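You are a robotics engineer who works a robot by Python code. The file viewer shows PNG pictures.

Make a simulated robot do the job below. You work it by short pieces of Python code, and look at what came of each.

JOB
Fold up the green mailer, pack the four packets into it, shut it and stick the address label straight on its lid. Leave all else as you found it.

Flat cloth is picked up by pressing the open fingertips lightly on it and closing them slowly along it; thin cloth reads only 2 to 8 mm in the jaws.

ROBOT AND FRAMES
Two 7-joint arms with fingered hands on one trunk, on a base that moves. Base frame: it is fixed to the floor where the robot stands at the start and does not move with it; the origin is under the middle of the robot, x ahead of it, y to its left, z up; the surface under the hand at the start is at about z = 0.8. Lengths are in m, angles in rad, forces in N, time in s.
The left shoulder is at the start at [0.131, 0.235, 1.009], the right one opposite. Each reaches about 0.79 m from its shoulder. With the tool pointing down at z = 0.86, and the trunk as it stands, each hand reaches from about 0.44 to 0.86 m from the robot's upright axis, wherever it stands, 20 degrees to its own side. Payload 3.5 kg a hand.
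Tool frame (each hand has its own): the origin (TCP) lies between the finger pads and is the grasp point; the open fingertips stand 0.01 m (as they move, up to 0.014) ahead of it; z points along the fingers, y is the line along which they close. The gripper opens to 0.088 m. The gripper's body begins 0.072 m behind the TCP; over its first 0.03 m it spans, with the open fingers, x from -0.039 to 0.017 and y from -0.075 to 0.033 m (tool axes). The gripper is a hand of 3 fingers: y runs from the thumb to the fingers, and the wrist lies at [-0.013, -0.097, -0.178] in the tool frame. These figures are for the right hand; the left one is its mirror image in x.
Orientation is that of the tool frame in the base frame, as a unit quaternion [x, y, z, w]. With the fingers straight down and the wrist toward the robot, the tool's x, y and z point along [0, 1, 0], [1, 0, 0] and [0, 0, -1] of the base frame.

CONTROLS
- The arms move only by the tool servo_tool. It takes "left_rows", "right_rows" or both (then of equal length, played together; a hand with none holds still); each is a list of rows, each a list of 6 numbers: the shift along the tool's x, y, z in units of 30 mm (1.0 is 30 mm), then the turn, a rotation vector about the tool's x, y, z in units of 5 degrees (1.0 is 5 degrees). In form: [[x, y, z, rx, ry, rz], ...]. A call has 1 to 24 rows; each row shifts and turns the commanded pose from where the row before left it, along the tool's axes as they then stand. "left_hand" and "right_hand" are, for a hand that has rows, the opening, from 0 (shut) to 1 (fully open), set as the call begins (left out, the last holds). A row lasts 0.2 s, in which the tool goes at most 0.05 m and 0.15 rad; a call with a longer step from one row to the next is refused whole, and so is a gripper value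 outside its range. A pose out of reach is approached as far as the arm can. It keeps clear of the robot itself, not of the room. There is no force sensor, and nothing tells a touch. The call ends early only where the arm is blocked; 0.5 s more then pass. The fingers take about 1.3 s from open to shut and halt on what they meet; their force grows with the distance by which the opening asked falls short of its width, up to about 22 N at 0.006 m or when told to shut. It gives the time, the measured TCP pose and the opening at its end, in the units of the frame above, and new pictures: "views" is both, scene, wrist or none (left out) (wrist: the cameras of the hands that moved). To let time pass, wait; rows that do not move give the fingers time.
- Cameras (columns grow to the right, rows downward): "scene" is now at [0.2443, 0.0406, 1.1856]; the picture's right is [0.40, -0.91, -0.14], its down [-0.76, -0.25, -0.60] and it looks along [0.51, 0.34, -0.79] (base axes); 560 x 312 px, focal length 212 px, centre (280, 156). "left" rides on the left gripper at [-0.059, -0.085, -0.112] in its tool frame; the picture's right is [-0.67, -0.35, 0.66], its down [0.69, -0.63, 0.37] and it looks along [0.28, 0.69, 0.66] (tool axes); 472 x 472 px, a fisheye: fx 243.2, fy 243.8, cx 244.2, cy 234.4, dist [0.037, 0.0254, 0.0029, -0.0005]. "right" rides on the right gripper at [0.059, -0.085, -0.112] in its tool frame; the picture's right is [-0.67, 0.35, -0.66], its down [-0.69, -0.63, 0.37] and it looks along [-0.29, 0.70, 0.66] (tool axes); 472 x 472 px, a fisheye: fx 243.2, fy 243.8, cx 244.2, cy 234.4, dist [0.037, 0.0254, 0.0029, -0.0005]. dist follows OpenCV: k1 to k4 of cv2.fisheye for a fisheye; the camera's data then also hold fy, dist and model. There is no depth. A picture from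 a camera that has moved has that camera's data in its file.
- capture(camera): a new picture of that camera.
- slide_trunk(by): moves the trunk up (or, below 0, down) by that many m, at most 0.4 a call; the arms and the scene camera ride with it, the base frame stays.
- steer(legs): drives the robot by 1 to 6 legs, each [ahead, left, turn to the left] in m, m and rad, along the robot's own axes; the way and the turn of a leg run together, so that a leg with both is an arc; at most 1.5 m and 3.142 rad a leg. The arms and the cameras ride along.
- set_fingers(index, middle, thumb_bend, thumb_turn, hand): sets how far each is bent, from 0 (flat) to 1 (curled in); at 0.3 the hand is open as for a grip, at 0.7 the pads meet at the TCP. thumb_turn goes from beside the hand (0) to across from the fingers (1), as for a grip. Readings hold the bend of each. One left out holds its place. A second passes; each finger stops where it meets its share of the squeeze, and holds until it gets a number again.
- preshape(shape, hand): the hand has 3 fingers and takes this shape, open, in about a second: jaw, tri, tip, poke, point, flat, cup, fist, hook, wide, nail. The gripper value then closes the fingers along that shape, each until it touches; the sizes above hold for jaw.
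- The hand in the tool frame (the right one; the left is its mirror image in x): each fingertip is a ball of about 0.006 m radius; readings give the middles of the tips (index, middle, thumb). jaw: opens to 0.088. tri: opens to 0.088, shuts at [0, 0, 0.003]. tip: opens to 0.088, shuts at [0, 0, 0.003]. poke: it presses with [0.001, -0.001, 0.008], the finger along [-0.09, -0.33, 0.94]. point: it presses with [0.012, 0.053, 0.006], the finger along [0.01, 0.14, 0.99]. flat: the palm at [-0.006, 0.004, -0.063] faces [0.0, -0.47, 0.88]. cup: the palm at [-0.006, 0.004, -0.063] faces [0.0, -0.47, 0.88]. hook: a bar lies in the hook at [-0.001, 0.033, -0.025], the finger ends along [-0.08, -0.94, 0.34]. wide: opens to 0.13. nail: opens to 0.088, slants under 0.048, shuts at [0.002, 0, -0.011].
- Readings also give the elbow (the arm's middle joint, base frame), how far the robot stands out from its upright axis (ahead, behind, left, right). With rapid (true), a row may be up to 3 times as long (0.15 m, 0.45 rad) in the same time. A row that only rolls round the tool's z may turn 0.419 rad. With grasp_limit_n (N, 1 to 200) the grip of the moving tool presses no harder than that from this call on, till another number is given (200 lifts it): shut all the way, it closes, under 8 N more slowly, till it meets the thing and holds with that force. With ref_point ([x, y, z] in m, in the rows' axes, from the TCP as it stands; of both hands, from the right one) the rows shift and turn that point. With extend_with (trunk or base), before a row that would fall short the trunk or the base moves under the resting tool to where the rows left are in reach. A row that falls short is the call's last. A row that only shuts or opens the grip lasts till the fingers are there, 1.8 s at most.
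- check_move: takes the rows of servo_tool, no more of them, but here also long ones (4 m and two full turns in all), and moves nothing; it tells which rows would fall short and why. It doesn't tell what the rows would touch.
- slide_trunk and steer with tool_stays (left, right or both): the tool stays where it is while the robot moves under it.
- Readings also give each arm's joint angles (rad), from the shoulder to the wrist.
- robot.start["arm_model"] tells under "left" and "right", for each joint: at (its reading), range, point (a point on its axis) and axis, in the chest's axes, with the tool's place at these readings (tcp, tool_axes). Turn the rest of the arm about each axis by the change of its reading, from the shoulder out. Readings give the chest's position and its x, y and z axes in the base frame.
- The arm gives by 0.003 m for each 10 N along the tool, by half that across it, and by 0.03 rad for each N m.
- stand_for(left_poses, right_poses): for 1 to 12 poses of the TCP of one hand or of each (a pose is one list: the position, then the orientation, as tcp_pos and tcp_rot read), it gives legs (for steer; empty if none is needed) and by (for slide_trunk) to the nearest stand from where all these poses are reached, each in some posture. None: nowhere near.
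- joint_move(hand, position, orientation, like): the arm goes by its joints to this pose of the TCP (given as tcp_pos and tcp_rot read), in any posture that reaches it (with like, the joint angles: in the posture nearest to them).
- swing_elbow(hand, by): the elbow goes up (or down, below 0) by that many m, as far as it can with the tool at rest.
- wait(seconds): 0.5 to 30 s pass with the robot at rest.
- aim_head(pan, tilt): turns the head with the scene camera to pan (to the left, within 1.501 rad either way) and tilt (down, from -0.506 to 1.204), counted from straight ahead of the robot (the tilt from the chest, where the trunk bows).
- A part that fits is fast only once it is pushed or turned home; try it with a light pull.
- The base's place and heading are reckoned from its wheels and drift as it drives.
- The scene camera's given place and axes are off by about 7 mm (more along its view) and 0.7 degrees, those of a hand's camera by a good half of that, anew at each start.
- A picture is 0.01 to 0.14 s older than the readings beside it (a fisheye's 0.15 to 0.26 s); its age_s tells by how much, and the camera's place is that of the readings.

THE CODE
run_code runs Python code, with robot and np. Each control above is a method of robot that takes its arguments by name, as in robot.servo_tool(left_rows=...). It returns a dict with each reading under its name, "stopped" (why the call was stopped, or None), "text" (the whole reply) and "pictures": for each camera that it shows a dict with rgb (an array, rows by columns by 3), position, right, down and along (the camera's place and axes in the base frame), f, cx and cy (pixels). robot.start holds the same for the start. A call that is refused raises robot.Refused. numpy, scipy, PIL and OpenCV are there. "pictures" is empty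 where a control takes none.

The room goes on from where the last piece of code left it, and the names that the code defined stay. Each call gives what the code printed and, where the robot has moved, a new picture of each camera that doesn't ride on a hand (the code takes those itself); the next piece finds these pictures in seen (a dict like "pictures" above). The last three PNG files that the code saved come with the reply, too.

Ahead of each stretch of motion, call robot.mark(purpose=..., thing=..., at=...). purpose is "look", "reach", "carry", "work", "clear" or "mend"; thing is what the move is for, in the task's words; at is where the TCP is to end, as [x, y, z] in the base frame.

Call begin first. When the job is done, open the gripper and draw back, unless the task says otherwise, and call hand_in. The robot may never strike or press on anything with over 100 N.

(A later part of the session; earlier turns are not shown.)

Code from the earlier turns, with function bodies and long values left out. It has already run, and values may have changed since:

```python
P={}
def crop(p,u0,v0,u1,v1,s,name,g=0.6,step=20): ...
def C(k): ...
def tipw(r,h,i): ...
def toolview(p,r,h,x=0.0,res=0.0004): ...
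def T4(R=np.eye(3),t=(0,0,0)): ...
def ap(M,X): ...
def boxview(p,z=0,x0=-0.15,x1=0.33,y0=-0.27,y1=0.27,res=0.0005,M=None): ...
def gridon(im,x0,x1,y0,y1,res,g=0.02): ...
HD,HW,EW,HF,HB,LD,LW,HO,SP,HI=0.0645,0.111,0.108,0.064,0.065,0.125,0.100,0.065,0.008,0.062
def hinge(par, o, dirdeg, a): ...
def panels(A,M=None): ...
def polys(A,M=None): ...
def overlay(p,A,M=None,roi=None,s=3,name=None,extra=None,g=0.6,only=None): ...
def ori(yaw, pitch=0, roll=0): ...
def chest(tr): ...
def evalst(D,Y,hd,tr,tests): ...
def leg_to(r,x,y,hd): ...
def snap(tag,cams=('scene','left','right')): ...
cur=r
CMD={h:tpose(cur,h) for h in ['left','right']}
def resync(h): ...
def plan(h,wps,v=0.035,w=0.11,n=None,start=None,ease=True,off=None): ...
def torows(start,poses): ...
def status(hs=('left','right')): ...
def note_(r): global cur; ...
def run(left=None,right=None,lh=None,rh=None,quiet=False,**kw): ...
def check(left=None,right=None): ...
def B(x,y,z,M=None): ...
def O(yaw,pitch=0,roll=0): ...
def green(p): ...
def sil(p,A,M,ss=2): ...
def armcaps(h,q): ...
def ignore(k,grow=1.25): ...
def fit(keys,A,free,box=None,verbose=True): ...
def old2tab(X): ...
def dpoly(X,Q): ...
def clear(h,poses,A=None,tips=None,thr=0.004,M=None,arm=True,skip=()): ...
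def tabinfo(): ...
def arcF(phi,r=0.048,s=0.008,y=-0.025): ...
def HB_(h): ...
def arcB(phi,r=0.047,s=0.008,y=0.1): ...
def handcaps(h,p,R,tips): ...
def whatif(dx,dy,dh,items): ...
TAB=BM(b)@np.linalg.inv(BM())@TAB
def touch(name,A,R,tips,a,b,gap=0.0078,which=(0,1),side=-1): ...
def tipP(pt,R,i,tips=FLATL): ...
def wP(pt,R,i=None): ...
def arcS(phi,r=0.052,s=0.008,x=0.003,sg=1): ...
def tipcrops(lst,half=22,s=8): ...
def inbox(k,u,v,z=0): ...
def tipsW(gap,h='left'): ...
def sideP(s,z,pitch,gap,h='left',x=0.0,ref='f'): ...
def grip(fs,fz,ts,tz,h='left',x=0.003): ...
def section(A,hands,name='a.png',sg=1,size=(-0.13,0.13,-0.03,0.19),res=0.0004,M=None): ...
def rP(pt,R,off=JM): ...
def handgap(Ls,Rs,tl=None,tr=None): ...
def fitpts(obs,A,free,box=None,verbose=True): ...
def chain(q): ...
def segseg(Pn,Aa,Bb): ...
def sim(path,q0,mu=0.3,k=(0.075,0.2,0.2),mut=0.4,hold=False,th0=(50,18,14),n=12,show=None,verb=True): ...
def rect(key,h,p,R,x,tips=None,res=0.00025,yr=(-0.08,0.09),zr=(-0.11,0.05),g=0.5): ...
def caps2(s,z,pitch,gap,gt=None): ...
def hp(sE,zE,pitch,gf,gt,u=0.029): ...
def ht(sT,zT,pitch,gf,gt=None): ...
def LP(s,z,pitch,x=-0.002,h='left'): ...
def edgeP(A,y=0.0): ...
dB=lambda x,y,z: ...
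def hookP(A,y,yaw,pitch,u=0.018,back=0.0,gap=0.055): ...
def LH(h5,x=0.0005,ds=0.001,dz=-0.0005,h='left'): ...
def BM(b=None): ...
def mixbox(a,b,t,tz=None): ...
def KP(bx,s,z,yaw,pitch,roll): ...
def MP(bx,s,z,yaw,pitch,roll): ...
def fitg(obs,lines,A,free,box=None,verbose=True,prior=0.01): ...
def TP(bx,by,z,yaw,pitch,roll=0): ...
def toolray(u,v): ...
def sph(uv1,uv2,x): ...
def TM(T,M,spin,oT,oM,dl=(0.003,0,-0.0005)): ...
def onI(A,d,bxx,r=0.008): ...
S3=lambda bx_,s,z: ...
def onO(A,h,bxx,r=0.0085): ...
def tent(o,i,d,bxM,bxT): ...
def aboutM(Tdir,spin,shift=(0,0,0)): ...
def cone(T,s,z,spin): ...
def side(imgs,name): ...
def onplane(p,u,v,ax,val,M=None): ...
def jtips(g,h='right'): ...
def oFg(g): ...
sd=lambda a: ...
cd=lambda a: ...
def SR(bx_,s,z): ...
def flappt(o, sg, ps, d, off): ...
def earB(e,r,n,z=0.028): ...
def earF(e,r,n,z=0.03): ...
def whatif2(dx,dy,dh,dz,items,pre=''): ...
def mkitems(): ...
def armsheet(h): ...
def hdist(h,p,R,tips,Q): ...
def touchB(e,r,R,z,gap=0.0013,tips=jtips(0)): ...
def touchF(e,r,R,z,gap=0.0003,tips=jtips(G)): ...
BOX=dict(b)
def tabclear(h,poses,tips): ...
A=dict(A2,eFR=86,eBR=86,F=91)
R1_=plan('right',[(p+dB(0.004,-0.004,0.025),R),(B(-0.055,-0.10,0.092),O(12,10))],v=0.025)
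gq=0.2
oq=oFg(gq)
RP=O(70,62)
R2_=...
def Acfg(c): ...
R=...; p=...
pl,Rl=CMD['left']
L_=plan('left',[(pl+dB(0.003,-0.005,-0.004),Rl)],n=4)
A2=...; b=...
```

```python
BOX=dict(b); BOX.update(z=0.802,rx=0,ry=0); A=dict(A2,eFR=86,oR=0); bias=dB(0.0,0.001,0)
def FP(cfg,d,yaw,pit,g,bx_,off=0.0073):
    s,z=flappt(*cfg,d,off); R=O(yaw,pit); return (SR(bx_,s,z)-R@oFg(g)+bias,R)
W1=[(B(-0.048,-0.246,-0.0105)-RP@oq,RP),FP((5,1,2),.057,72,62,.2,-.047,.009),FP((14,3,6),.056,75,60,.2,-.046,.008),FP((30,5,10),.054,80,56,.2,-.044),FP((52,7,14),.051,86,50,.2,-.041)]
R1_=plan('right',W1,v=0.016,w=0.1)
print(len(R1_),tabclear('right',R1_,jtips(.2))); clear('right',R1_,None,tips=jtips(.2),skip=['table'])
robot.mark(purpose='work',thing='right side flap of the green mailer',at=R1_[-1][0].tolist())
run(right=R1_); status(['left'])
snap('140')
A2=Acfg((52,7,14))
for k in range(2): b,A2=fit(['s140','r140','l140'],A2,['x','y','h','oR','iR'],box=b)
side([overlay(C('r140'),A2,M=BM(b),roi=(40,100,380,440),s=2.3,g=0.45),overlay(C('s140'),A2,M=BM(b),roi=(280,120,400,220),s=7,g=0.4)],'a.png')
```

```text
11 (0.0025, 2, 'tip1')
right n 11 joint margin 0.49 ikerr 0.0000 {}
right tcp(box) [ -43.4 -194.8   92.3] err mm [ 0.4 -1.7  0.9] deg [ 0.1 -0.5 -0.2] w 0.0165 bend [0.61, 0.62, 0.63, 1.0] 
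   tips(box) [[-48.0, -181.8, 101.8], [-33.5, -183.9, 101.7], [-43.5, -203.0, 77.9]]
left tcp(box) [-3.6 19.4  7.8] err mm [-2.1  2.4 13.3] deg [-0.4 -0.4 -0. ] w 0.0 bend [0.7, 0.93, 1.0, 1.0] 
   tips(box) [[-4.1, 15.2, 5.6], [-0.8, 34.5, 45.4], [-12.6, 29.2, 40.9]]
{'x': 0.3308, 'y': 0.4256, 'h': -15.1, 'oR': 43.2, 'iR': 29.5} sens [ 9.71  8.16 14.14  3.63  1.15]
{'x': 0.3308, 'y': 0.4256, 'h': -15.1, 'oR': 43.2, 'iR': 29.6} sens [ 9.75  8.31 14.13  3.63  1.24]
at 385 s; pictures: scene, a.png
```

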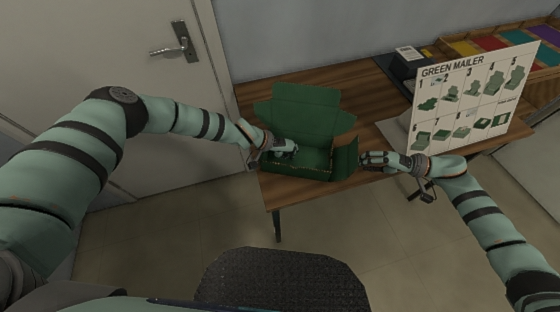

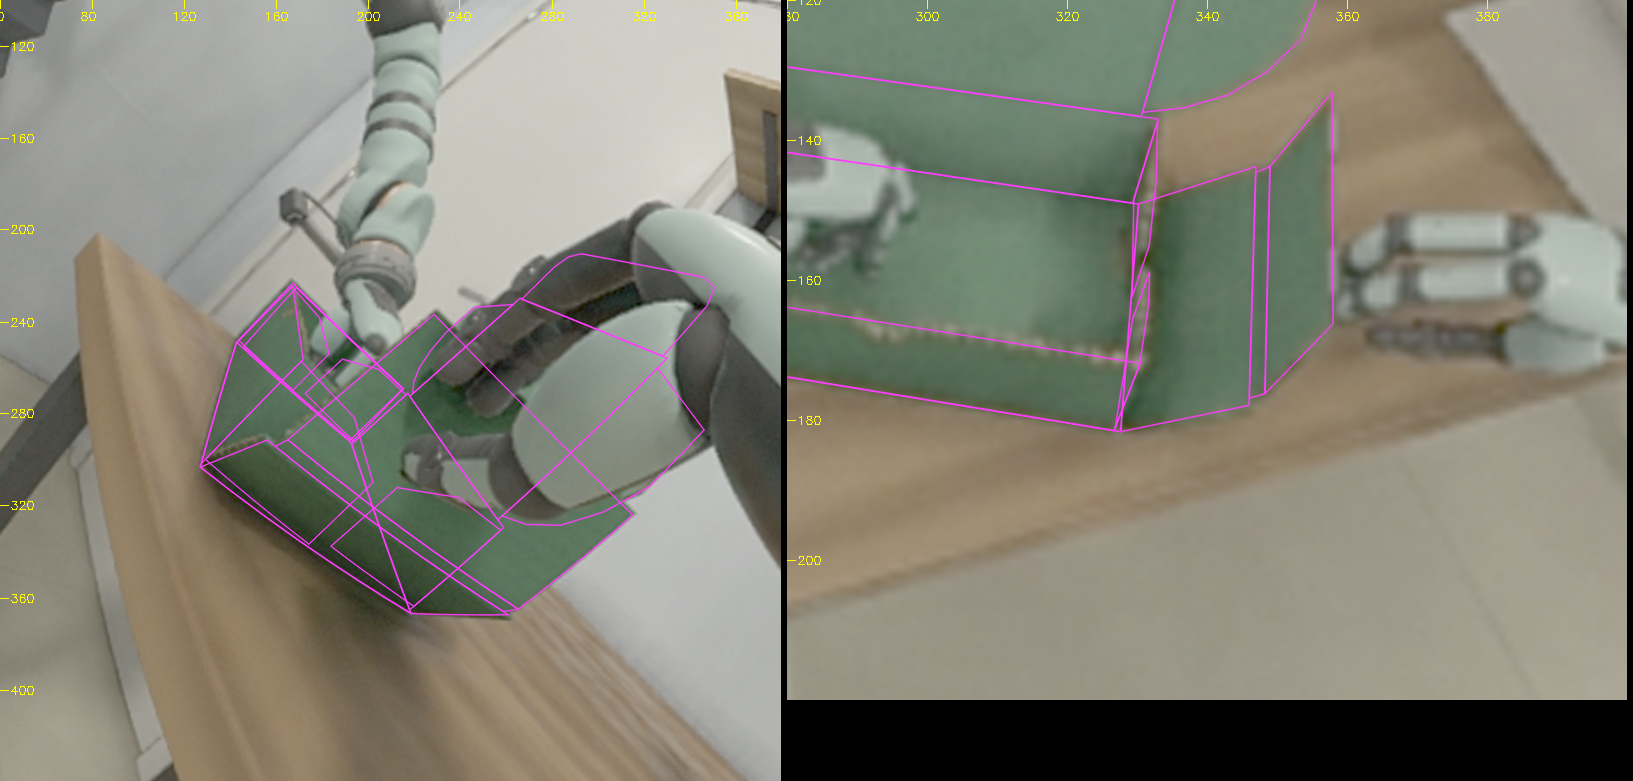

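```python
b,A2=fit(['s140','r140','l140'],A2,['oR','sR','iR'],box=b)
Mi=np.linalg.inv(BM()); ft=ap(Mi,(tipw(cur,'right',0)+tipw(cur,'right',1))/2); print(ft+[0,HW,0], [ (d,flappt(A2['oR'],A2['sR'],A2['sR']+A2['iR'],d,0.0073).round(4)) for d in(0.048,0.052,0.056)])
u_=lambda a:np.array([-cd(a),sd(a)])
for cfg,d,rt in [((56,22,50),.052,.05),((68,28,64),.051,.05),((80,34,80),.050,.05),((88,40,95),.049,.045),((91,46,110),.048,.04),((91,52,125),.048,.034),((91,58,140),.048,.028),((91,64,160),.048,.022)]:
    f=flappt(*cfg,d,0.0073); t=np.array([0,-0.001])+rt*u_(cfg[0])+0.0073*u_(cfg[0]-90); D=f-t
    print(cfg,f.round(4),t.round(4),'D %.4f g %.2f pitch %.0f'%(np.linalg.norm(D),(np.linalg.norm(D)-0.013)/0.0865,np.degrees(np.arctan2(D[1],D[0]))))
```

```text
{'oR': 43.3, 'sR': -0.5, 'iR': 38.6} sens [3.61 1.45 1.1 ]
[-0.04074408 -0.07184139  0.10173839] [(0.048, array([-0.0676,  0.0954])), (0.052, array([-0.0682,  0.0994])), (0.056, array([-0.0688,  0.1033]))]
(56, 22, 50) [-0.0307  0.1127] [-0.034   0.0364] D 0.0764 g 0.73 pitch 88
(68, 28, 64) [0.0052 0.11  ] [-0.0255  0.0426] D 0.0740 g 0.71 pitch 66
(80, 34, 80) [0.0365 0.0943] [-0.0159  0.047 ] D 0.0705 g 0.67 pitch 42
(88, 40, 95) [0.052 0.075] [-0.0089  0.0437] D 0.0684 g 0.64 pitch 27
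(91, 46, 110) [0.0544 0.0591] [-0.0066  0.0391] D 0.0642 g 0.59 pitch 18
(91, 52, 125) [0.0506 0.0465] [-0.0067  0.0331] D 0.0589 g 0.53 pitch 13
(91, 58, 140) [0.0439 0.0354] [-0.0068  0.0271] D 0.0514 g 0.44 pitch 9
(91, 64, 160) [0.0309 0.0244] [-0.0069  0.0211] D 0.0380 g 0.29 pitch 5
at 385 s; pictures: none, as the robot has not moved
```

```python
for cfg,d,rt in [((57,2,55),.053,.05),((70,4,70),.052,.05),((81,7,85),.051,.05),((89,10,100),.050,.043),((91,14,118),.049,.036),((91,20,135),.049,.028),((91,30,155),.049,.022)]:
    f=flappt(*cfg,d,0.0073); t=np.array([0,-0.001])+rt*u_(cfg[0])+0.0073*u_(cfg[0]-90); D=f-t
    print(cfg,f.round(4),t.round(4),'D %.4f g %.2f pitch %.0f'%(np.linalg.norm(D),(np.linalg.norm(D)-0.013)/0.0865,np.degrees(np.arctan2(D[1],D[0]))))
BOX=dict(b); BOX.update(z=0.802,rx=0,ry=0); bias=dB(0,0.0015,-0.0005)
G2=0.62
CF=[((57,2,55),.053,88,48,.45,-.039),((70,4,70),.052,90,46,G2,-.036),((81,7,85),.051,90,42,G2,-.033),((89,10,100),.050,90,29,G2,-.031),((91,13,113),.049,90,21,G2,-.03)]
W2=[FP(*c) for c in CF]
for c,(p,R) in zip(CF,W2):
    print('thumb',(ap(np.linalg.inv(BM()),p+R@jtips(c[4])[2])*1000+[0,111,0]).round(),end=' '); clear('right',[(p,R)],Acfg(c[0]),tips=jtips(c[4]),thr=0.005,arm=False)
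R2_=plan('right',W2,v=0.014,w=0.09); clear('right',R2_,None,tips=jtips(G2)); handgap([CMD['left']],R2_,None,jtips(G2))
```

```text
(57, 2, 55) [-0.0264  0.1122] [-0.0334  0.037 ] D 0.0756 g 0.72 pitch 85
(70, 4, 70) [0.0107 0.1068] [-0.024   0.0435] D 0.0722 g 0.68 pitch 61
(81, 7, 85) [0.0373 0.0906] [-0.015   0.0472] D 0.0679 g 0.64 pitch 40
(89, 10, 100) [0.0506 0.0713] [-0.008   0.0419] D 0.0657 g 0.61 pitch 27
(91, 14, 118) [0.0496 0.0543] [-0.0067  0.0351] D 0.0595 g 0.54 pitch 19
(91, 20, 135) [0.0433 0.0413] [-0.0068  0.0271] D 0.0521 g 0.45 pitch 16
(91, 30, 155) [0.0319 0.0291] [-0.0069  0.0211] D 0.0396 g 0.31 pitch 12
thumb [-42. -60.  74.] right n 1 joint margin 9.00 ikerr 0.0000 {'iR/tip0': (np.float64(-1.0), 0), 'iR/tip1': (np.float64(-0.7), 0)}
thumb [-38. -35.  59.] right n 1 joint margin 9.00 ikerr 0.0000 {'iR/tip0': (np.float64(-1.0), 0), 'iR/tip1': (np.float64(-1.0), 0)}
thumb [-35. -11.  46.] right n 1 joint margin 9.00 ikerr 0.0000 {'oR/tip2': (np.float64(-2.8), 0), 'iR/tip0': (np.float64(-0.9), 0), 'iR/tip1': (np.float64(-0.6), 0)}
thumb [-33.  -7.  39.] right n 1 joint margin 9.00 ikerr 0.0000 {'eFR/tip2': (np.float64(0.6), 0), 'oR/tip2': (np.float64(-0.9), 0), 'iR/tip0': (np.float64(-0.3), 0), 'iR/tip1': (np.float64(0.0), 0)}
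thumb [-32. -10.  35.] right n 1 joint margin 9.00 ikerr 0.0000 {'eFR/tip2': (np.float64(4.2), 0), 'oR/tip2': (np.float64(4.1), 0), 'iR/tip0': (np.float64(0.1), 0), 'iR/tip1': (np.float64(0.6), 0)}
right n 13 joint margin 1.03 ikerr 0.0000 {}
hand gap (np.float64(0.047), 11, 'palm', 'tip1')
at 385 s; pictures: none, as the robot has not moved
```

```python
robot.mark(purpose='work',thing='right side wall of the green mailer',at=R2_[-1][0].tolist())
run(right=R2_,rh=G2); status(['left'])
snap('141')
A2=Acfg((90,12,112))
for k in range(2): b,A2=fit(['s141','r141','l141'],A2,['x','y','h','oR','sR','iR'],box=b)
side([overlay(C('r141'),A2,M=BM(b),roi=(60,140,340,420),s=2.8,g=0.45,only=['oR','sR','iR','F','B','eFR','base']),overlay(C('l141'),A2,M=BM(b),roi=(140,40,340,240),s=3.9,g=0.45,only=['oR','sR','iR','F','B','eFR','eBR'])],'a.png')
side([crop(C('r141'),60,140,340,420,2.8,None,g=0.45),crop(C('l141'),140,40,340,240,3.9,None,g=0.45)],'b.png')
```

```text
right tcp(box) [-32.9 -92.1  50.6] err mm [-0.9 -1.6  1.6] deg [ 0.1 -0.3  0.3] w 0.0562 bend [0.45, 0.45, 0.44, 0.99] 
   tips(box) [[-38.1, -59.4, 58.8], [-24.6, -60.3, 59.9], [-32.6, -122.6, 35.9]]
left tcp(box) [-3.5 19.6  7.8] err mm [-2.3  2.7 13.3] deg [-0.5 -0.5 -0.1] w 0.0 bend [0.69, 0.93, 1.0, 1.0] 
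   tips(box) [[-4.0, 16.7, 4.9], [-0.7, 34.8, 45.4], [-12.6, 29.4, 40.8]]
{'x': 0.3308, 'y': 0.4248, 'h': -15.0, 'oR': 87.9, 'sR': 70.9, 'iR': 100.0} sens [ 9.92  9.34 14.04  1.5   0.47  0.  ]
{'x': 0.3308, 'y': 0.4248, 'h': -15.0, 'oR': 87.9, 'sR': 71.3, 'iR': 100.0} sens [ 9.69  9.36 14.01  1.52  0.42  0.  ]
at 388 s; pictures: scene, a.png, b.png
```

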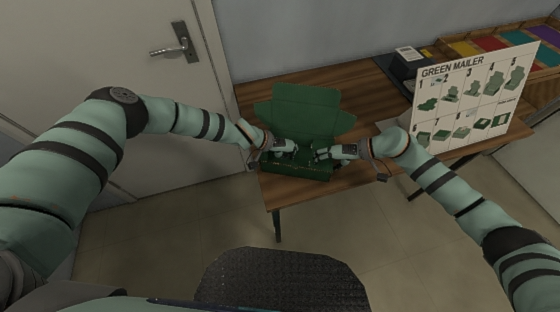

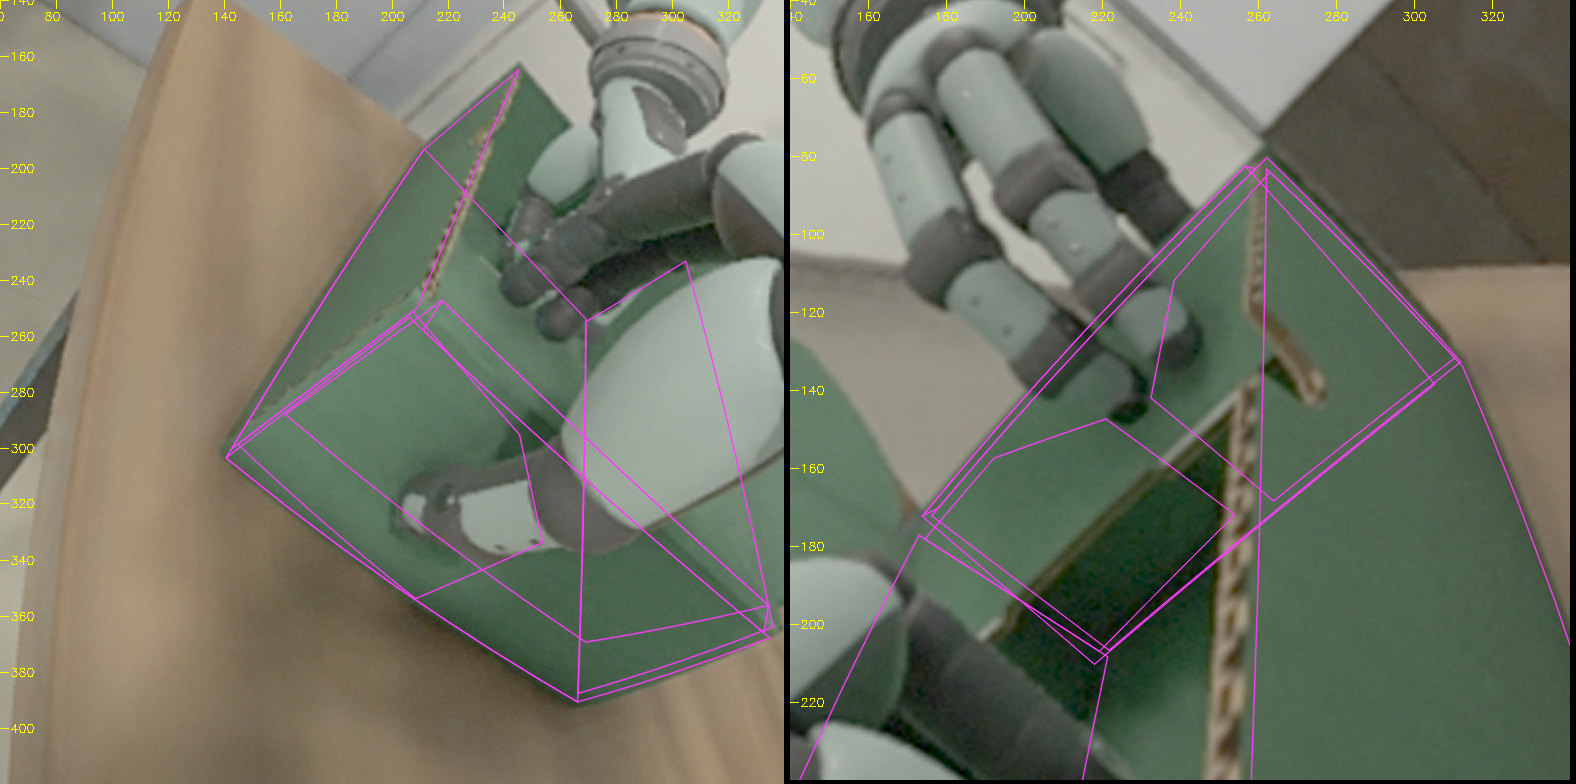

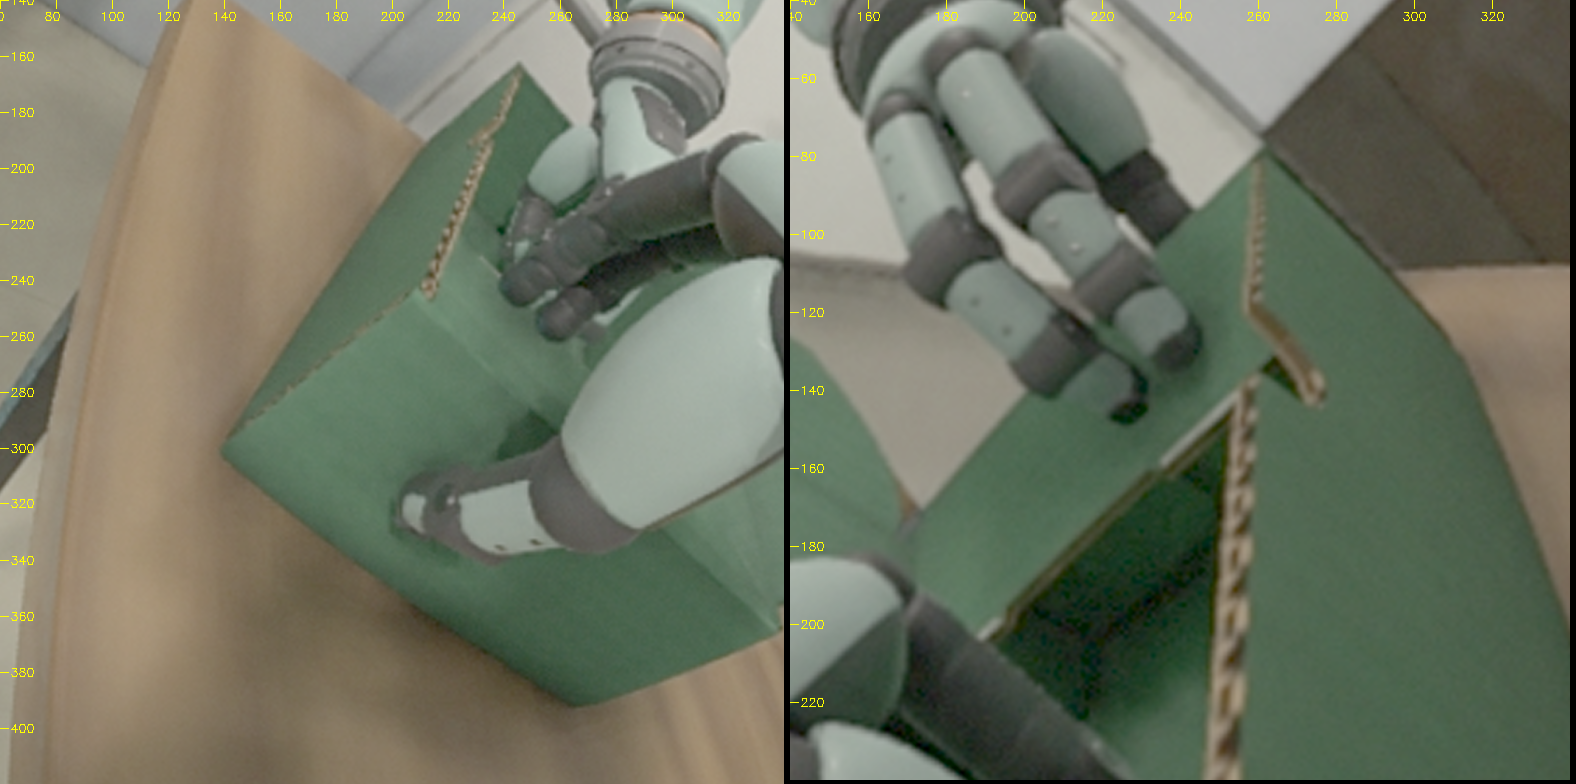

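```python
A2=Acfg((88,40,115))
lines=[('l141','iR',(HI,-0.059),(HI,0.059),[(230,160),(215,175.5),(199,193)]),
       ('l141','iR',(0,-0.061),(0,0.061),[(250,90),(238,101),(200,141),(180,165)])]
b2,A2=fitg([],lines,A2,['sR','iR'],box=b)
Mi=np.linalg.inv(BM()); ft=ap(Mi,(tipw(cur,'right',0)+tipw(cur,'right',1))/2); print(ft+[0,HW,0], [ (d,flappt(A2['oR'],A2['sR'],A2['sR']+A2['iR'],d,0.0073).round(4)) for d in(0.044,0.048,0.052)])
side([overlay(C('r141'),A2,M=BM(b),roi=(180,220,280,320),s=7,g=0.45,only=['oR','sR','iR']),overlay(C('l141'),A2,M=BM(b),roi=(160,60,300,220),s=5,g=0.45,only=['oR','sR','iR'])],'a.png')
```

```text
{'sR': (71.5, 3.7), 'iR': (36.8, 4.3)} 
 res [ 0.8  0.  -1.2 -0.6  0.1  0.5 -0.1]
[-0.03133901  0.0511576   0.05934382] [(0.044, array([0.0495, 0.0614])), (0.048, array([0.0533, 0.0603])), (0.052, array([0.0572, 0.0592]))]
at 388 s; pictures: a.png
```

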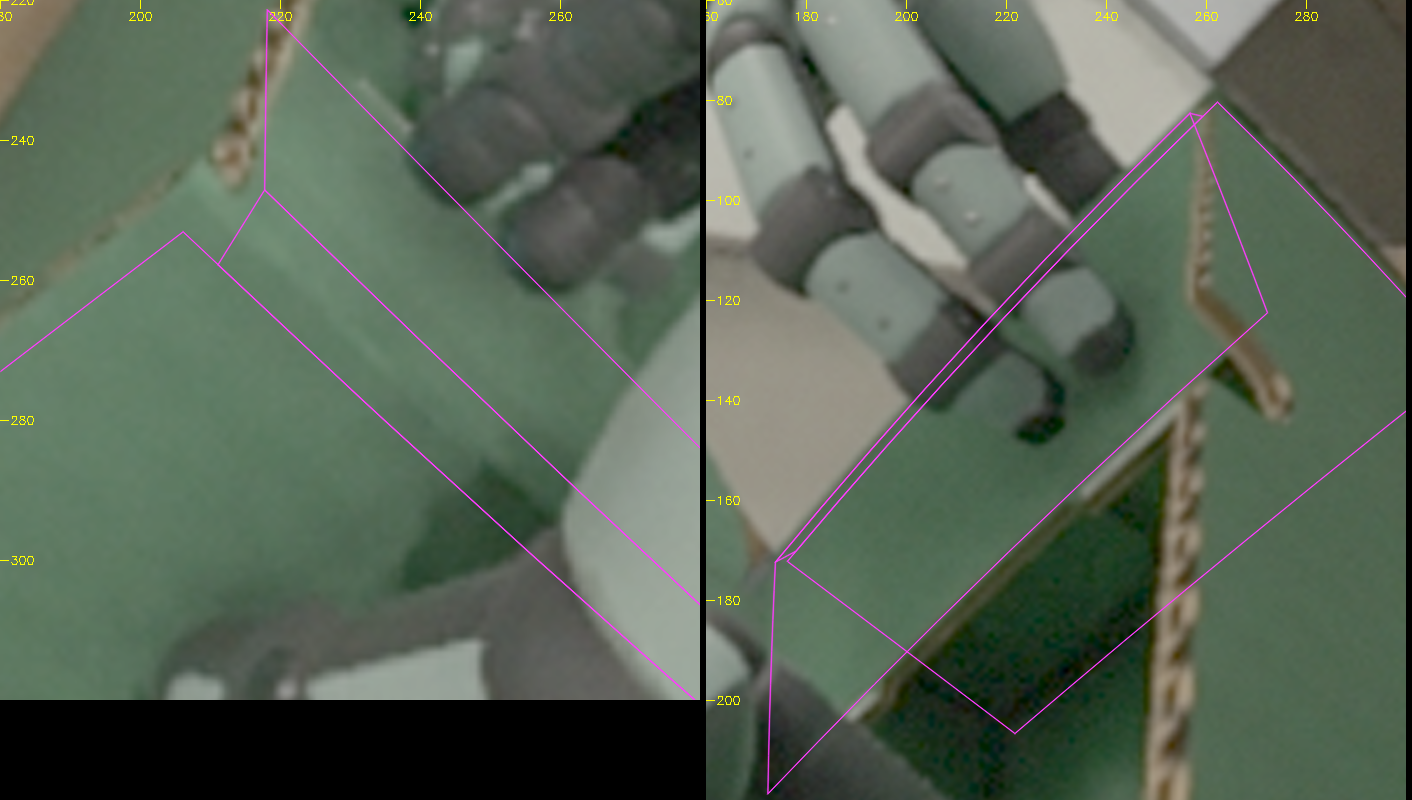

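```python
for cfg,d,rt in [((90,70,125),.046,.034),((90,76,142),.046,.028),((90,80,160),.046,.023),((90,84,183),.046,.02)]:
    f=flappt(*cfg,d,0.0073); t=np.array([0,-0.001])+rt*u_(cfg[0])+0.0073*u_(cfg[0]-90); D=f-t
    print(cfg,f.round(4),t.round(4),'D %.4f g %.2f pitch %.0f'%(np.linalg.norm(D),(np.linalg.norm(D)-0.013)/0.0865,np.degrees(np.arctan2(D[1],D[0]))))
R1_=plan('right',[FP((90,76,142),.046,90,11,.41,-.029)],n=5)
R2_=plan('right',[(SR(-0.028,0.0015,0.0225)+bias,O(90,8))],n=5,start=R1_[-1])
clear('right',R1_[-1:],Acfg((90,76,142)),tips=jtips(.41)); clear('right',R2_[-1:],Acfg((90,84,183)),tips=jtips(.06))
robot.mark(purpose='work',thing='right inner wall of the green mailer',at=R2_[-1][0].tolist())
run(right=R1_,rh=0.41)
run(right=R2_+R2_[-1:]*3,rh=0.0); status(['left'])
snap('142')
side([crop(C('r142'),60,140,340,420,2.8,None,g=0.45),crop(C('l142'),140,40,340,240,3.9,None,g=0.45)],'b.png')
```

```text
(90, 70, 125) [0.0494 0.0463] [-0.0073  0.033 ] D 0.0582 g 0.52 pitch 13
(90, 76, 142) [0.0418 0.0342] [-0.0073  0.027 ] D 0.0497 g 0.42 pitch 8
(90, 80, 160) [0.0305 0.0247] [-0.0073  0.022 ] D 0.0379 g 0.29 pitch 4
(90, 84, 183) [0.0128 0.0185] [-0.0073  0.019 ] D 0.0201 g 0.08 pitch -1
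right n 1 joint margin 1.03 ikerr 0.0000 {'eFR/tip2': (np.float64(-1.7), 0), 'oR/tbase': (np.float64(3.9), 0), 'oR/tip2': (np.float64(-2.4), 0), 'sR/tbase': (np.float64(3.9), 0), 'iR/tip0': (np.float64(1.2), 0), 'iR/tip1': (np.float64(1.5), 0)}
right n 1 joint margin 1.02 ikerr 0.0000 {'eFR/tip2': (np.float64(-0.1), 0), 'oR/tip2': (np.float64(-0.6), 0), 'iR/tip0': (np.float64(0.1), 0), 'iR/tip1': (np.float64(0.2), 0)}
right tcp(box) [-32.  -95.1  34.5] err mm [-1.  -3.5  2.4] deg [-0.1 -0.5  0. ] w 0.0445 bend [0.48, 0.48, 0.53, 1.0] 
   tips(box) [[-36.9, -65.2, 36.6], [-23.0, -65.2, 37.4], [-32.3, -118.0, 27.4]]
right tcp(box) [ -30.8 -108.5   27. ] err mm [-2.8 -0.5  5. ] deg [ 0.3 -0.4  0.1] w 0.0224 bend [0.6, 0.6, 0.62, 1.0] 
   tips(box) [[-35.7, -90.2, 26.3], [-21.4, -90.7, 27.8], [-31.6, -117.3, 25.5]]
left tcp(box) [-4.5 20.4  7.5] err mm [-3.4  3.5 13. ] deg [-0.6 -0.6  0.1] w 0.0 bend [0.69, 0.93, 1.0, 1.0] 
   tips(box) [[-4.0, 17.0, 5.2], [-1.9, 35.6, 45.1], [-13.7, 30.2, 40.5]]
at 392 s; pictures: scene, b.png
```

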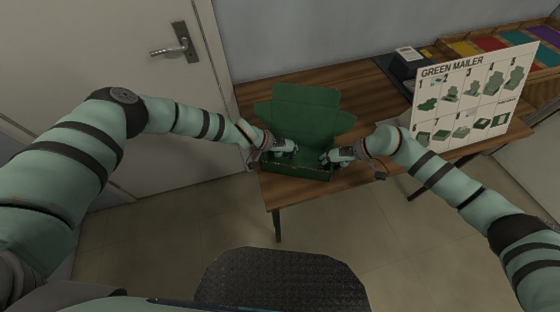

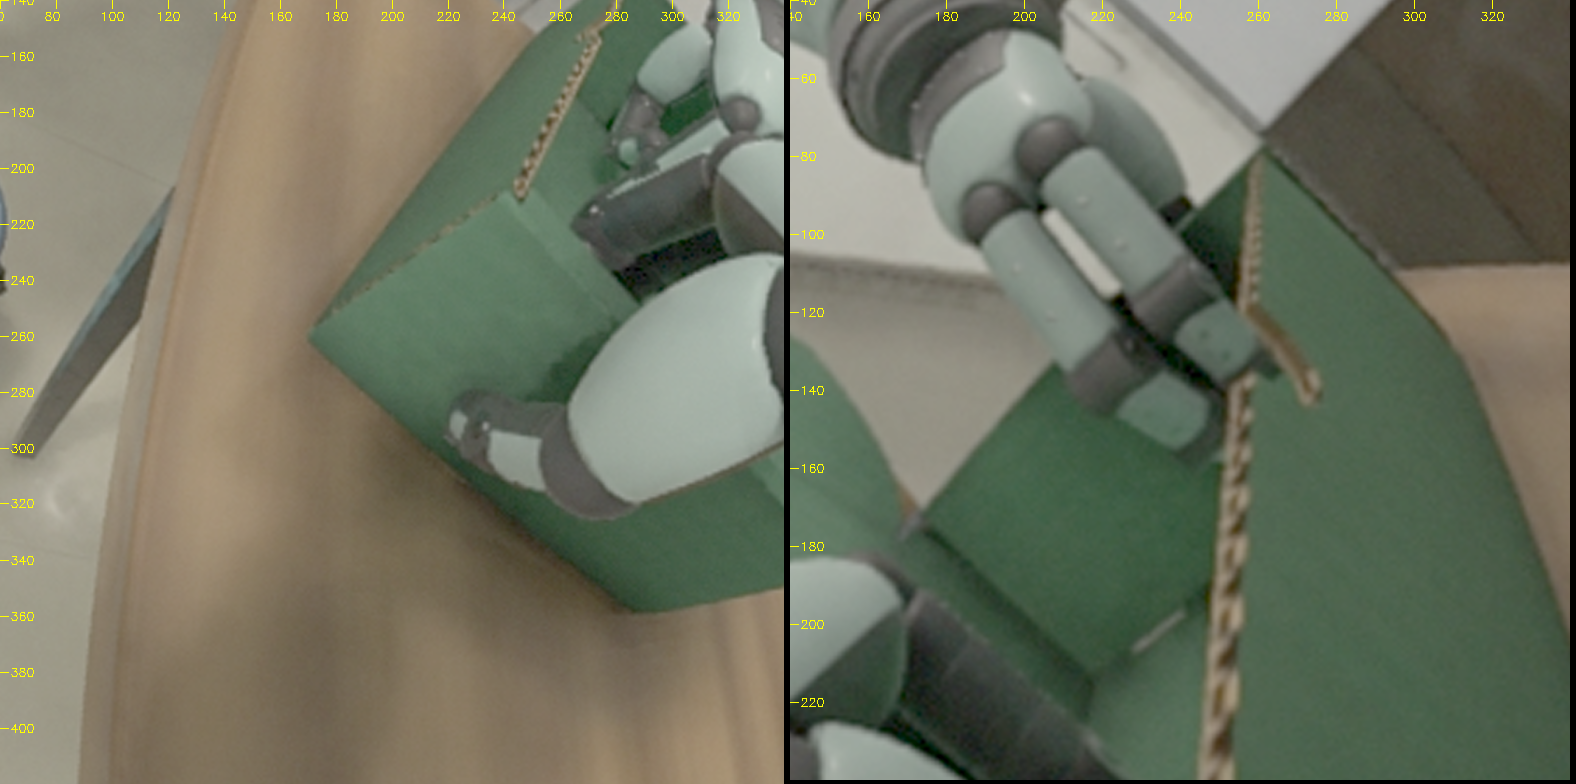

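```python
p,R=CMD['right']
R_=plan('right',[(p+dB(0,0,0.0045),R)],n=2)
robot.mark(purpose='work',thing='right inner wall of the green mailer',at=R_[-1][0].tolist())
run(right=R_+R_[-1:]*3,rh=0.0)
snap('143')
side([crop(C('r143'),160,160,340,380,3,None,g=0.45),crop(C('l143'),160,120,280,240,6,None,g=0.4)],'b.png')
```

```text
right tcp(box) [ -29.2 -110.6   27.3] err mm [-1.2 -2.6  0.8] deg [-0.1 -0.3 -0.1] w 0.0134 bend [0.68, 0.67, 0.67, 1.0] 
   tips(box) [[-35.2, -100.9, 26.5], [-20.3, -100.0, 27.3], [-31.2, -116.6, 25.6]]
at 394 s; pictures: scene, b.png
```

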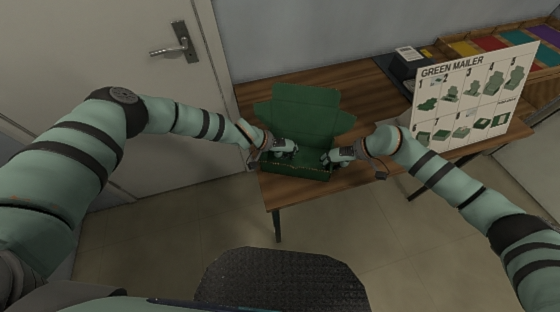

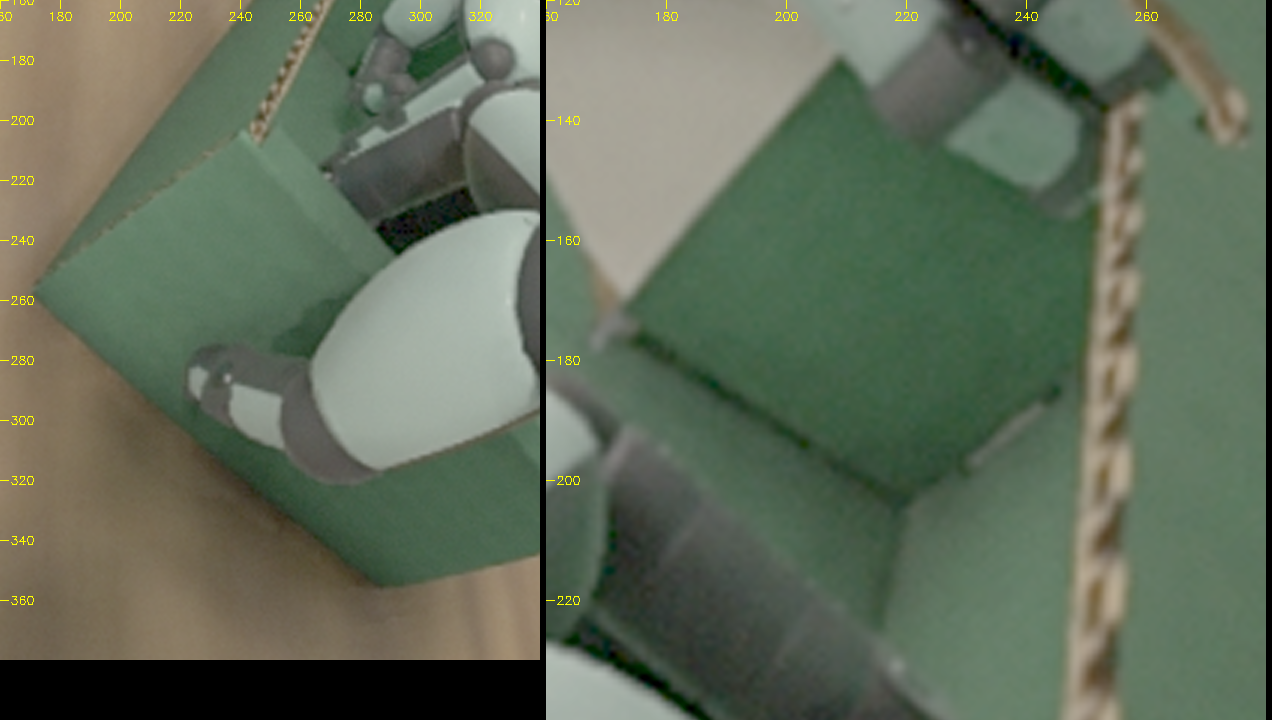

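```python
oPl=np.array([-0.0015,0.002,0.003]); RLq=O(-70,19)
A=Acfg((89,78,181))
L_=plan('left',[(B(0.0,0.012,0.03),CMD['left'][1]),(B(0.008,-0.02,0.08),O(-68,17)),(B(0.02,-0.075,0.092),RLq),(B(0.025,-0.1025,0.084),RLq)],off=oPl,v=0.028)
clear('left',L_[1:],A); handgap(L_,[CMD['right']])
robot.mark(purpose='reach',thing='right inner wall of the green mailer',at=L_[-1][0].tolist())
run(left=L_); status(['right'])
snap('144'); print(cur['left_fingertips'][0])
A2=dict(A)
for k in range(2): b,A2=fit(['s144','r144','l144'],A2,['x','y','z','h','rx','ry','oR'],box=b)
M=BM(b); Mi=np.linalg.inv(M)
for h in['left','right']: print([(ap(Mi,tipw(cur,h,i))*1000).round(1).tolist() for i in range(3)])
side([overlay(C('l144'),A2,M=M,roi=(200,170,420,380),s=3.6,g=0.45,only=['oR','sR','iR','F','B','base'],extra=[tipw(cur,'left',0)]),overlay(C('r144'),A2,M=M,roi=(160,160,380,380),s=3.4,g=0.45,only=['oR','sR','iR','F','B','base'])],'a.png')
```

```text
left n 8 joint margin 0.59 ikerr 0.0000 {}
hand gap (np.float64(0.023), 8, 'tip2', 'palm')
left tcp(box) [ 21.4 -99.7  88.4] err mm [-4.  -0.5  2.2] deg [ 0.2 -0.2  0. ] w 0.0 bend [0.71, 0.93, 1.0, 1.0] 
   tips(box) [[19.1, -101.0, 86.6], [23.3, -82.0, 124.9], [11.5, -87.6, 120.4]]
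right tcp(box) [ -27.2 -111.2   27.2] err mm [ 0.8 -3.2  0.7] deg [ 0.2 -0.2 -0.1] w 0.0113 bend [0.67, 0.66, 0.68, 1.0] 
   tips(box) [[-33.8, -100.1, 27.3], [-18.1, -98.7, 26.9], [-26.6, -115.8, 25.0]]
[-0.0026, -0.0002, 0.0018]
{'x': 0.3312, 'y': 0.4264, 'z': 0.8011, 'h': -13.7, 'rx': -0.3, 'ry': 0.9, 'oR': 89.2} sens [6.34 4.39 3.5  9.69 7.82 6.52 2.74]
{'x': 0.3312, 'y': 0.4266, 'z': 0.8012, 'h': -13.8, 'rx': -0.3, 'ry': 0.8, 'oR': 89.0} sens [6.64 4.57 3.46 9.68 7.91 6.74 2.74]
[[15.3, -103.0, 87.1], [19.4, -84.3, 125.5], [7.6, -89.6, 120.9]]
[[-36.6, -100.5, 27.0], [-20.9, -99.5, 26.9], [-29.8, -116.4, 24.8]]
at 396 s; pictures: scene, a.png
```

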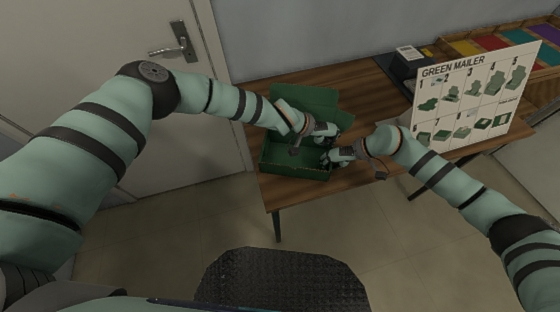

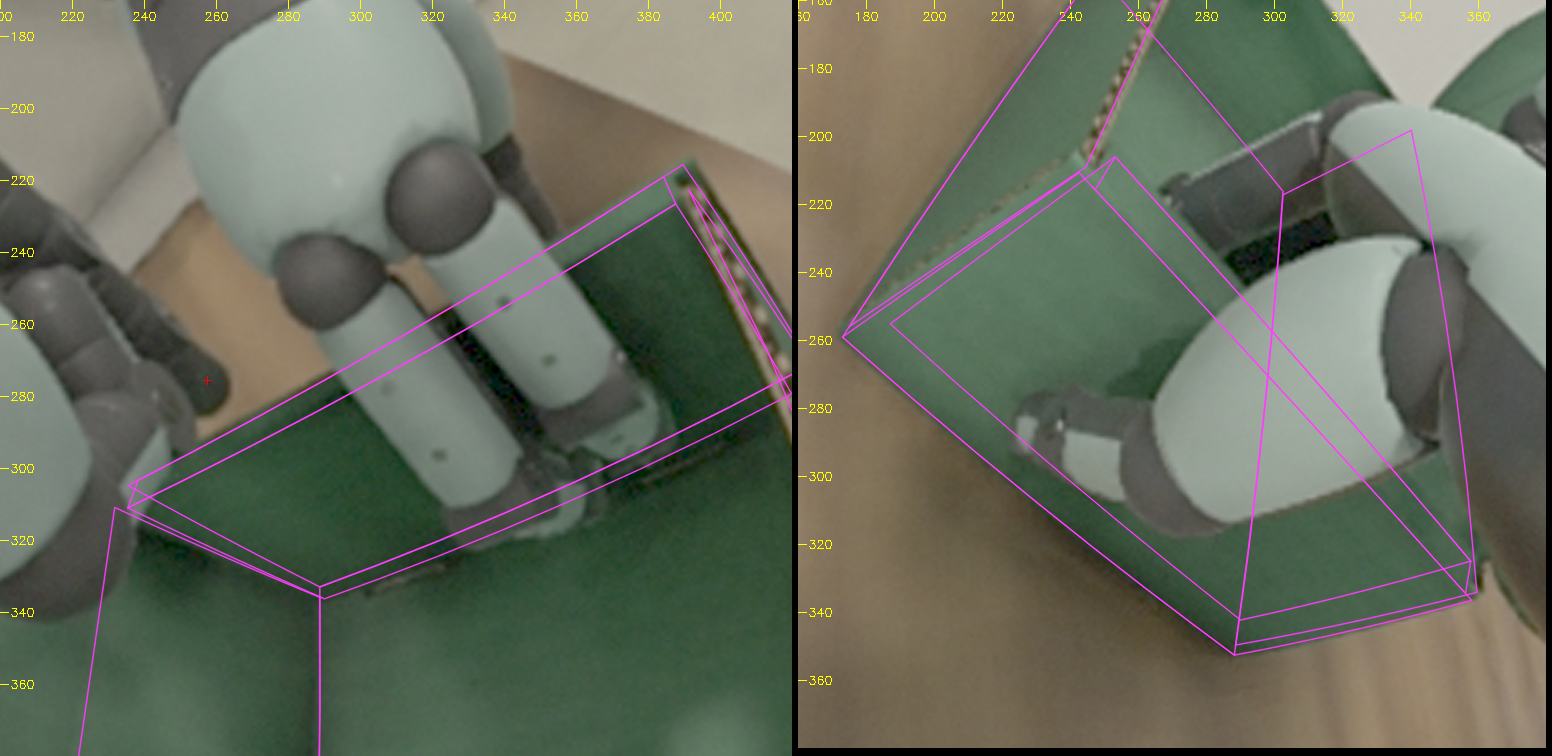

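```python
import inspect
BOX=dict(b); BOX.update(z=0.802,rx=0,ry=0)
print(BOX)
print({k:round(v,1) for k,v in A.items()})
print({k:round(v,1) for k,v in A2.items()})
status(['left','right'])
```

```text
{'x': 0.33124578705049096, 'y': 0.42659628550983014, 'z': 0.802, 'h': -13.78177592805912, 'rx': 0, 'ry': 0}
{'F': 91, 'B': 86.5, 'lid': -1, 'flap': 3, 'eFL': 88, 'eFR': 86, 'eBL': 88, 'eBR': 87.6, 'wL': 0, 'wR': 0, 'oL': 89, 'oR': 89, 'sL': 90, 'sR': 78, 'iL': 90, 'iR': 103}
{'F': 91, 'B': 86.5, 'lid': -1, 'flap': 3, 'eFL': 88, 'eFR': 86, 'eBL': 88, 'eBR': 87.6, 'wL': 0, 'wR': 0, 'oL': 89, 'oR': 89.0, 'sL': 90, 'sR': 78, 'iL': 90, 'iR': 103}
<lambda> (x, y, z)
left tcp(box) [  18.9 -101.3   88.4] err mm [-4.  -0.4  2.2] deg [ 0.2 -0.2  0. ] w 0.0 bend [0.71, 0.93, 1.0, 1.0] 
   tips(box) [[16.6, -102.5, 86.6], [21.2, -83.6, 124.9], [9.3, -89.0, 120.4]]
right tcp(box) [ -29.9 -111.6   27.2] err mm [ 0.7 -3.2  0.7] deg [ 0.2 -0.2 -0.1] w 0.0113 bend [0.67, 0.66, 0.68, 1.0] 
   tips(box) [[-36.2, -100.4, 27.3], [-20.5, -99.4, 26.9], [-29.4, -116.3, 25.0]]
at 396 s; pictures: none, as the robot has not moved
```

```python
snap('145')
from PIL import Image
def show(key,name,s=2,g=0.7):
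    im=P[key]['rgb'].astype(float)/255
    im=(np.clip(im,0,1)**g*255).astype(np.uint8)
    I=Image.fromarray(im); I=I.resize((I.width*s,I.height*s),Image.LANCZOS); I.save(name)
show('s145','a.png',2); show('l145','b.png',2); show('r145','c.png',2)
print(CMD)
```

```text
{'left': (array([0.32950815, 0.32308472, 0.88818542]), array([[ 0.99635195,  0.0806899 ,  0.02778376],
       [ 0.0853393 , -0.94206927, -0.32438046],
       [ 0.        ,  0.32556815, -0.94551858]])), 'right': (array([0.27565619, 0.32860017, 0.8285    ]), array([[-9.65452334e-01,  2.58043778e-01,  3.62656880e-02],
       [ 2.60579722e-01,  9.56056618e-01,  1.34364995e-01],
       [-6.93889390e-18,  1.39173101e-01, -9.90268069e-01]]))}
at 396 s; pictures: a.png, b.png, c.png
```

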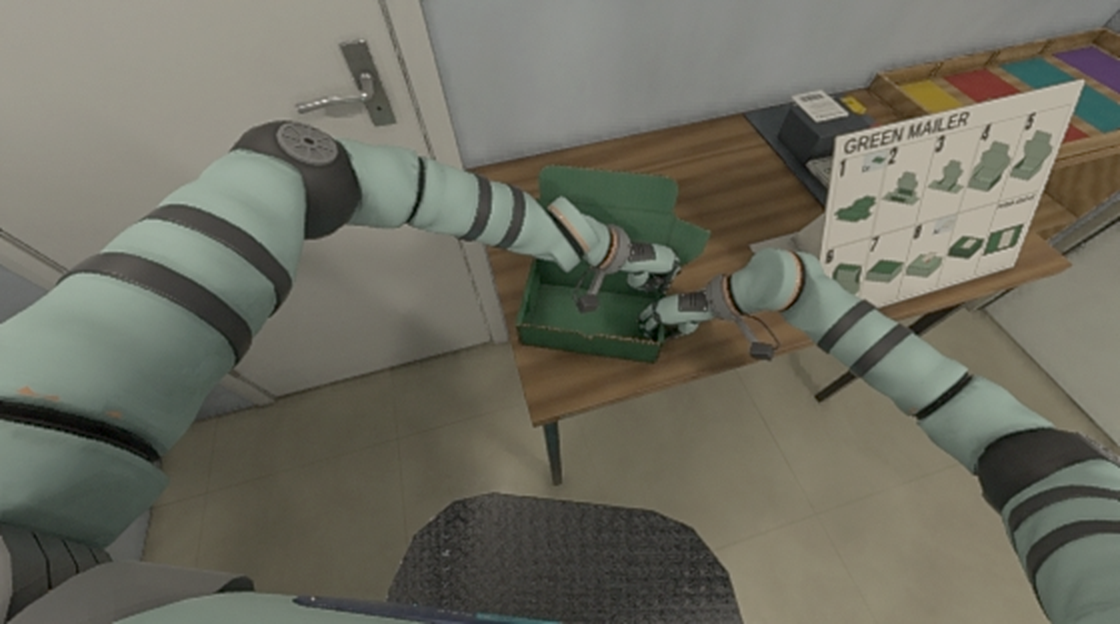

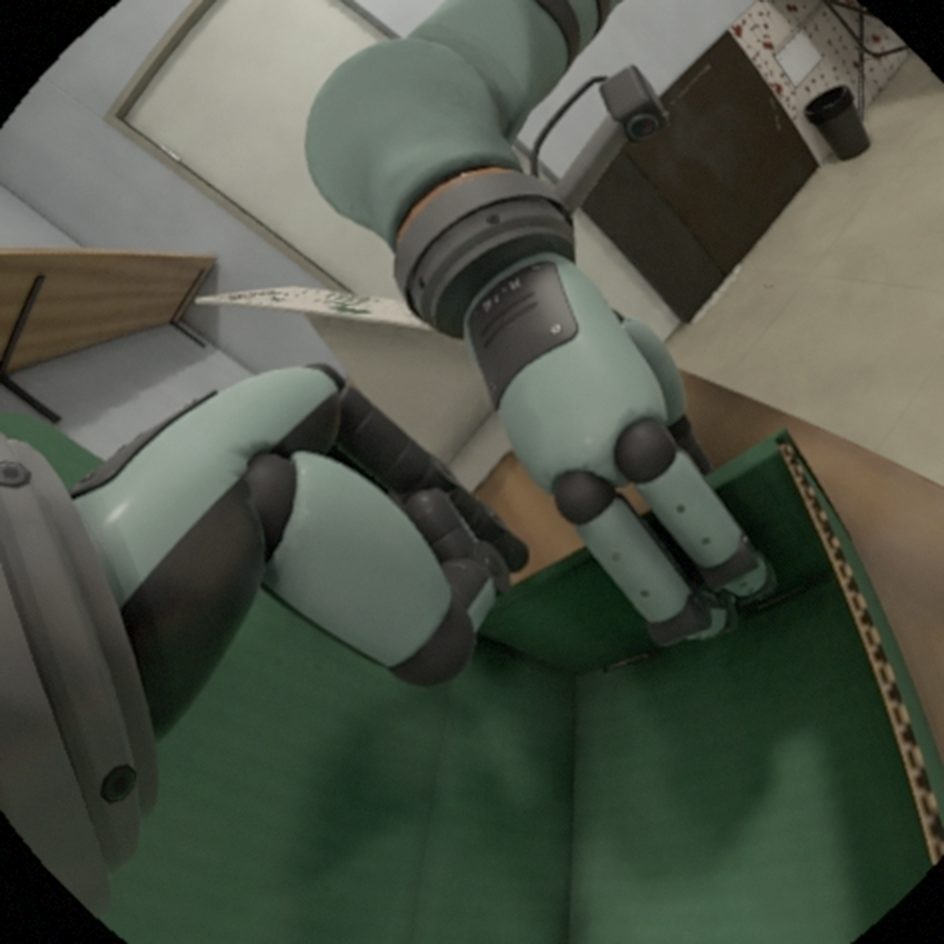

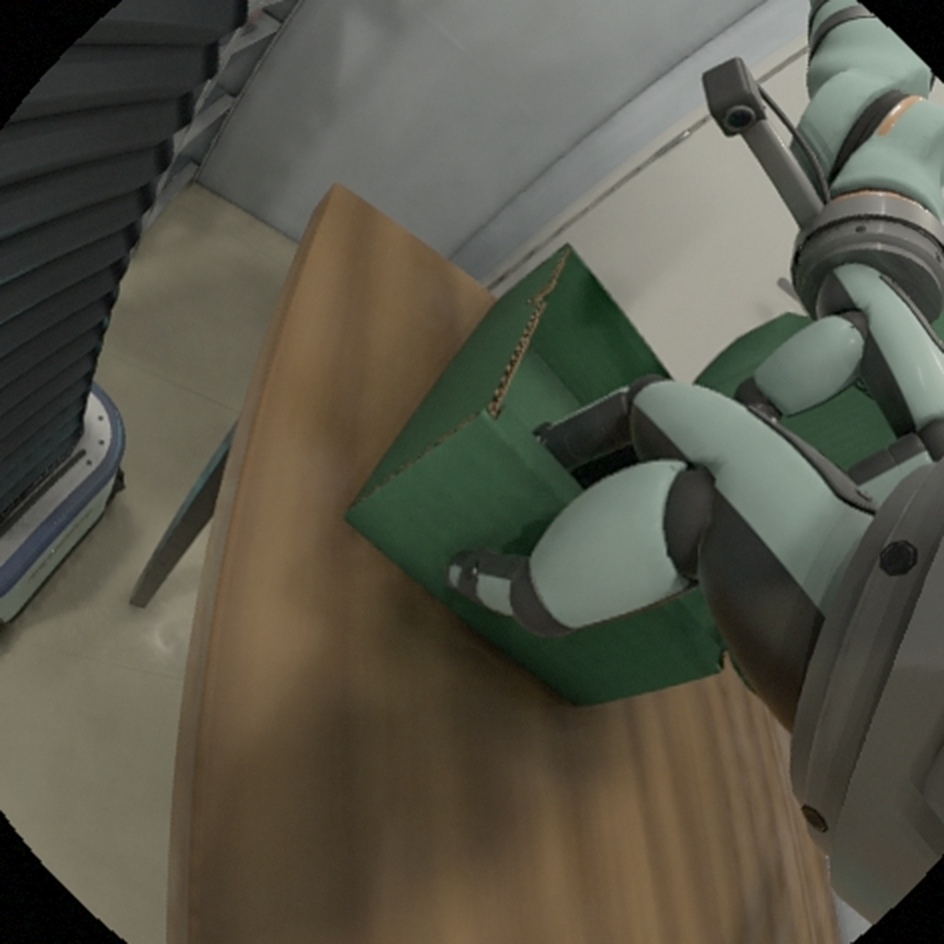

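```python
print(cur['left_fingertips'][0])
RLq=CMD['left'][1]
offL=np.array(cur['left_fingertips'][0])
print('cmd tip',ap(np.linalg.inv(BM()),CMD['left'][0]+RLq@offL))
robot.mark(purpose='work',thing='green mailer: right inner wall, press its tabs into the slots',at=B(0.020,-0.1025,0.066).tolist())
L=plan('left',[(B(0.021,-0.1025,0.068),RLq)],v=0.008,off=offL)
run(left=L+[L[-1]])
snap('146')
side([crop(P['l146'],200,180,440,400,3,None),crop(P['r146'],160,100,400,320,3,None)],'a.png')
```

```text
[-0.0026, -0.0002, 0.0018]
cmd tip [ 0.02063541 -0.10215406  0.08441837]
left tcp(box) [  18.5 -101.4   74. ] err mm [-4.8 -0.1  4.2] deg [ 0.  -0.1 -0.1] w 0.0 bend [0.71, 0.93, 1.0, 1.0] 
   tips(box) [[16.2, -102.6, 72.2], [20.9, -83.6, 110.4], [9.0, -88.9, 106.0]]
at 397 s; pictures: scene, a.png
```

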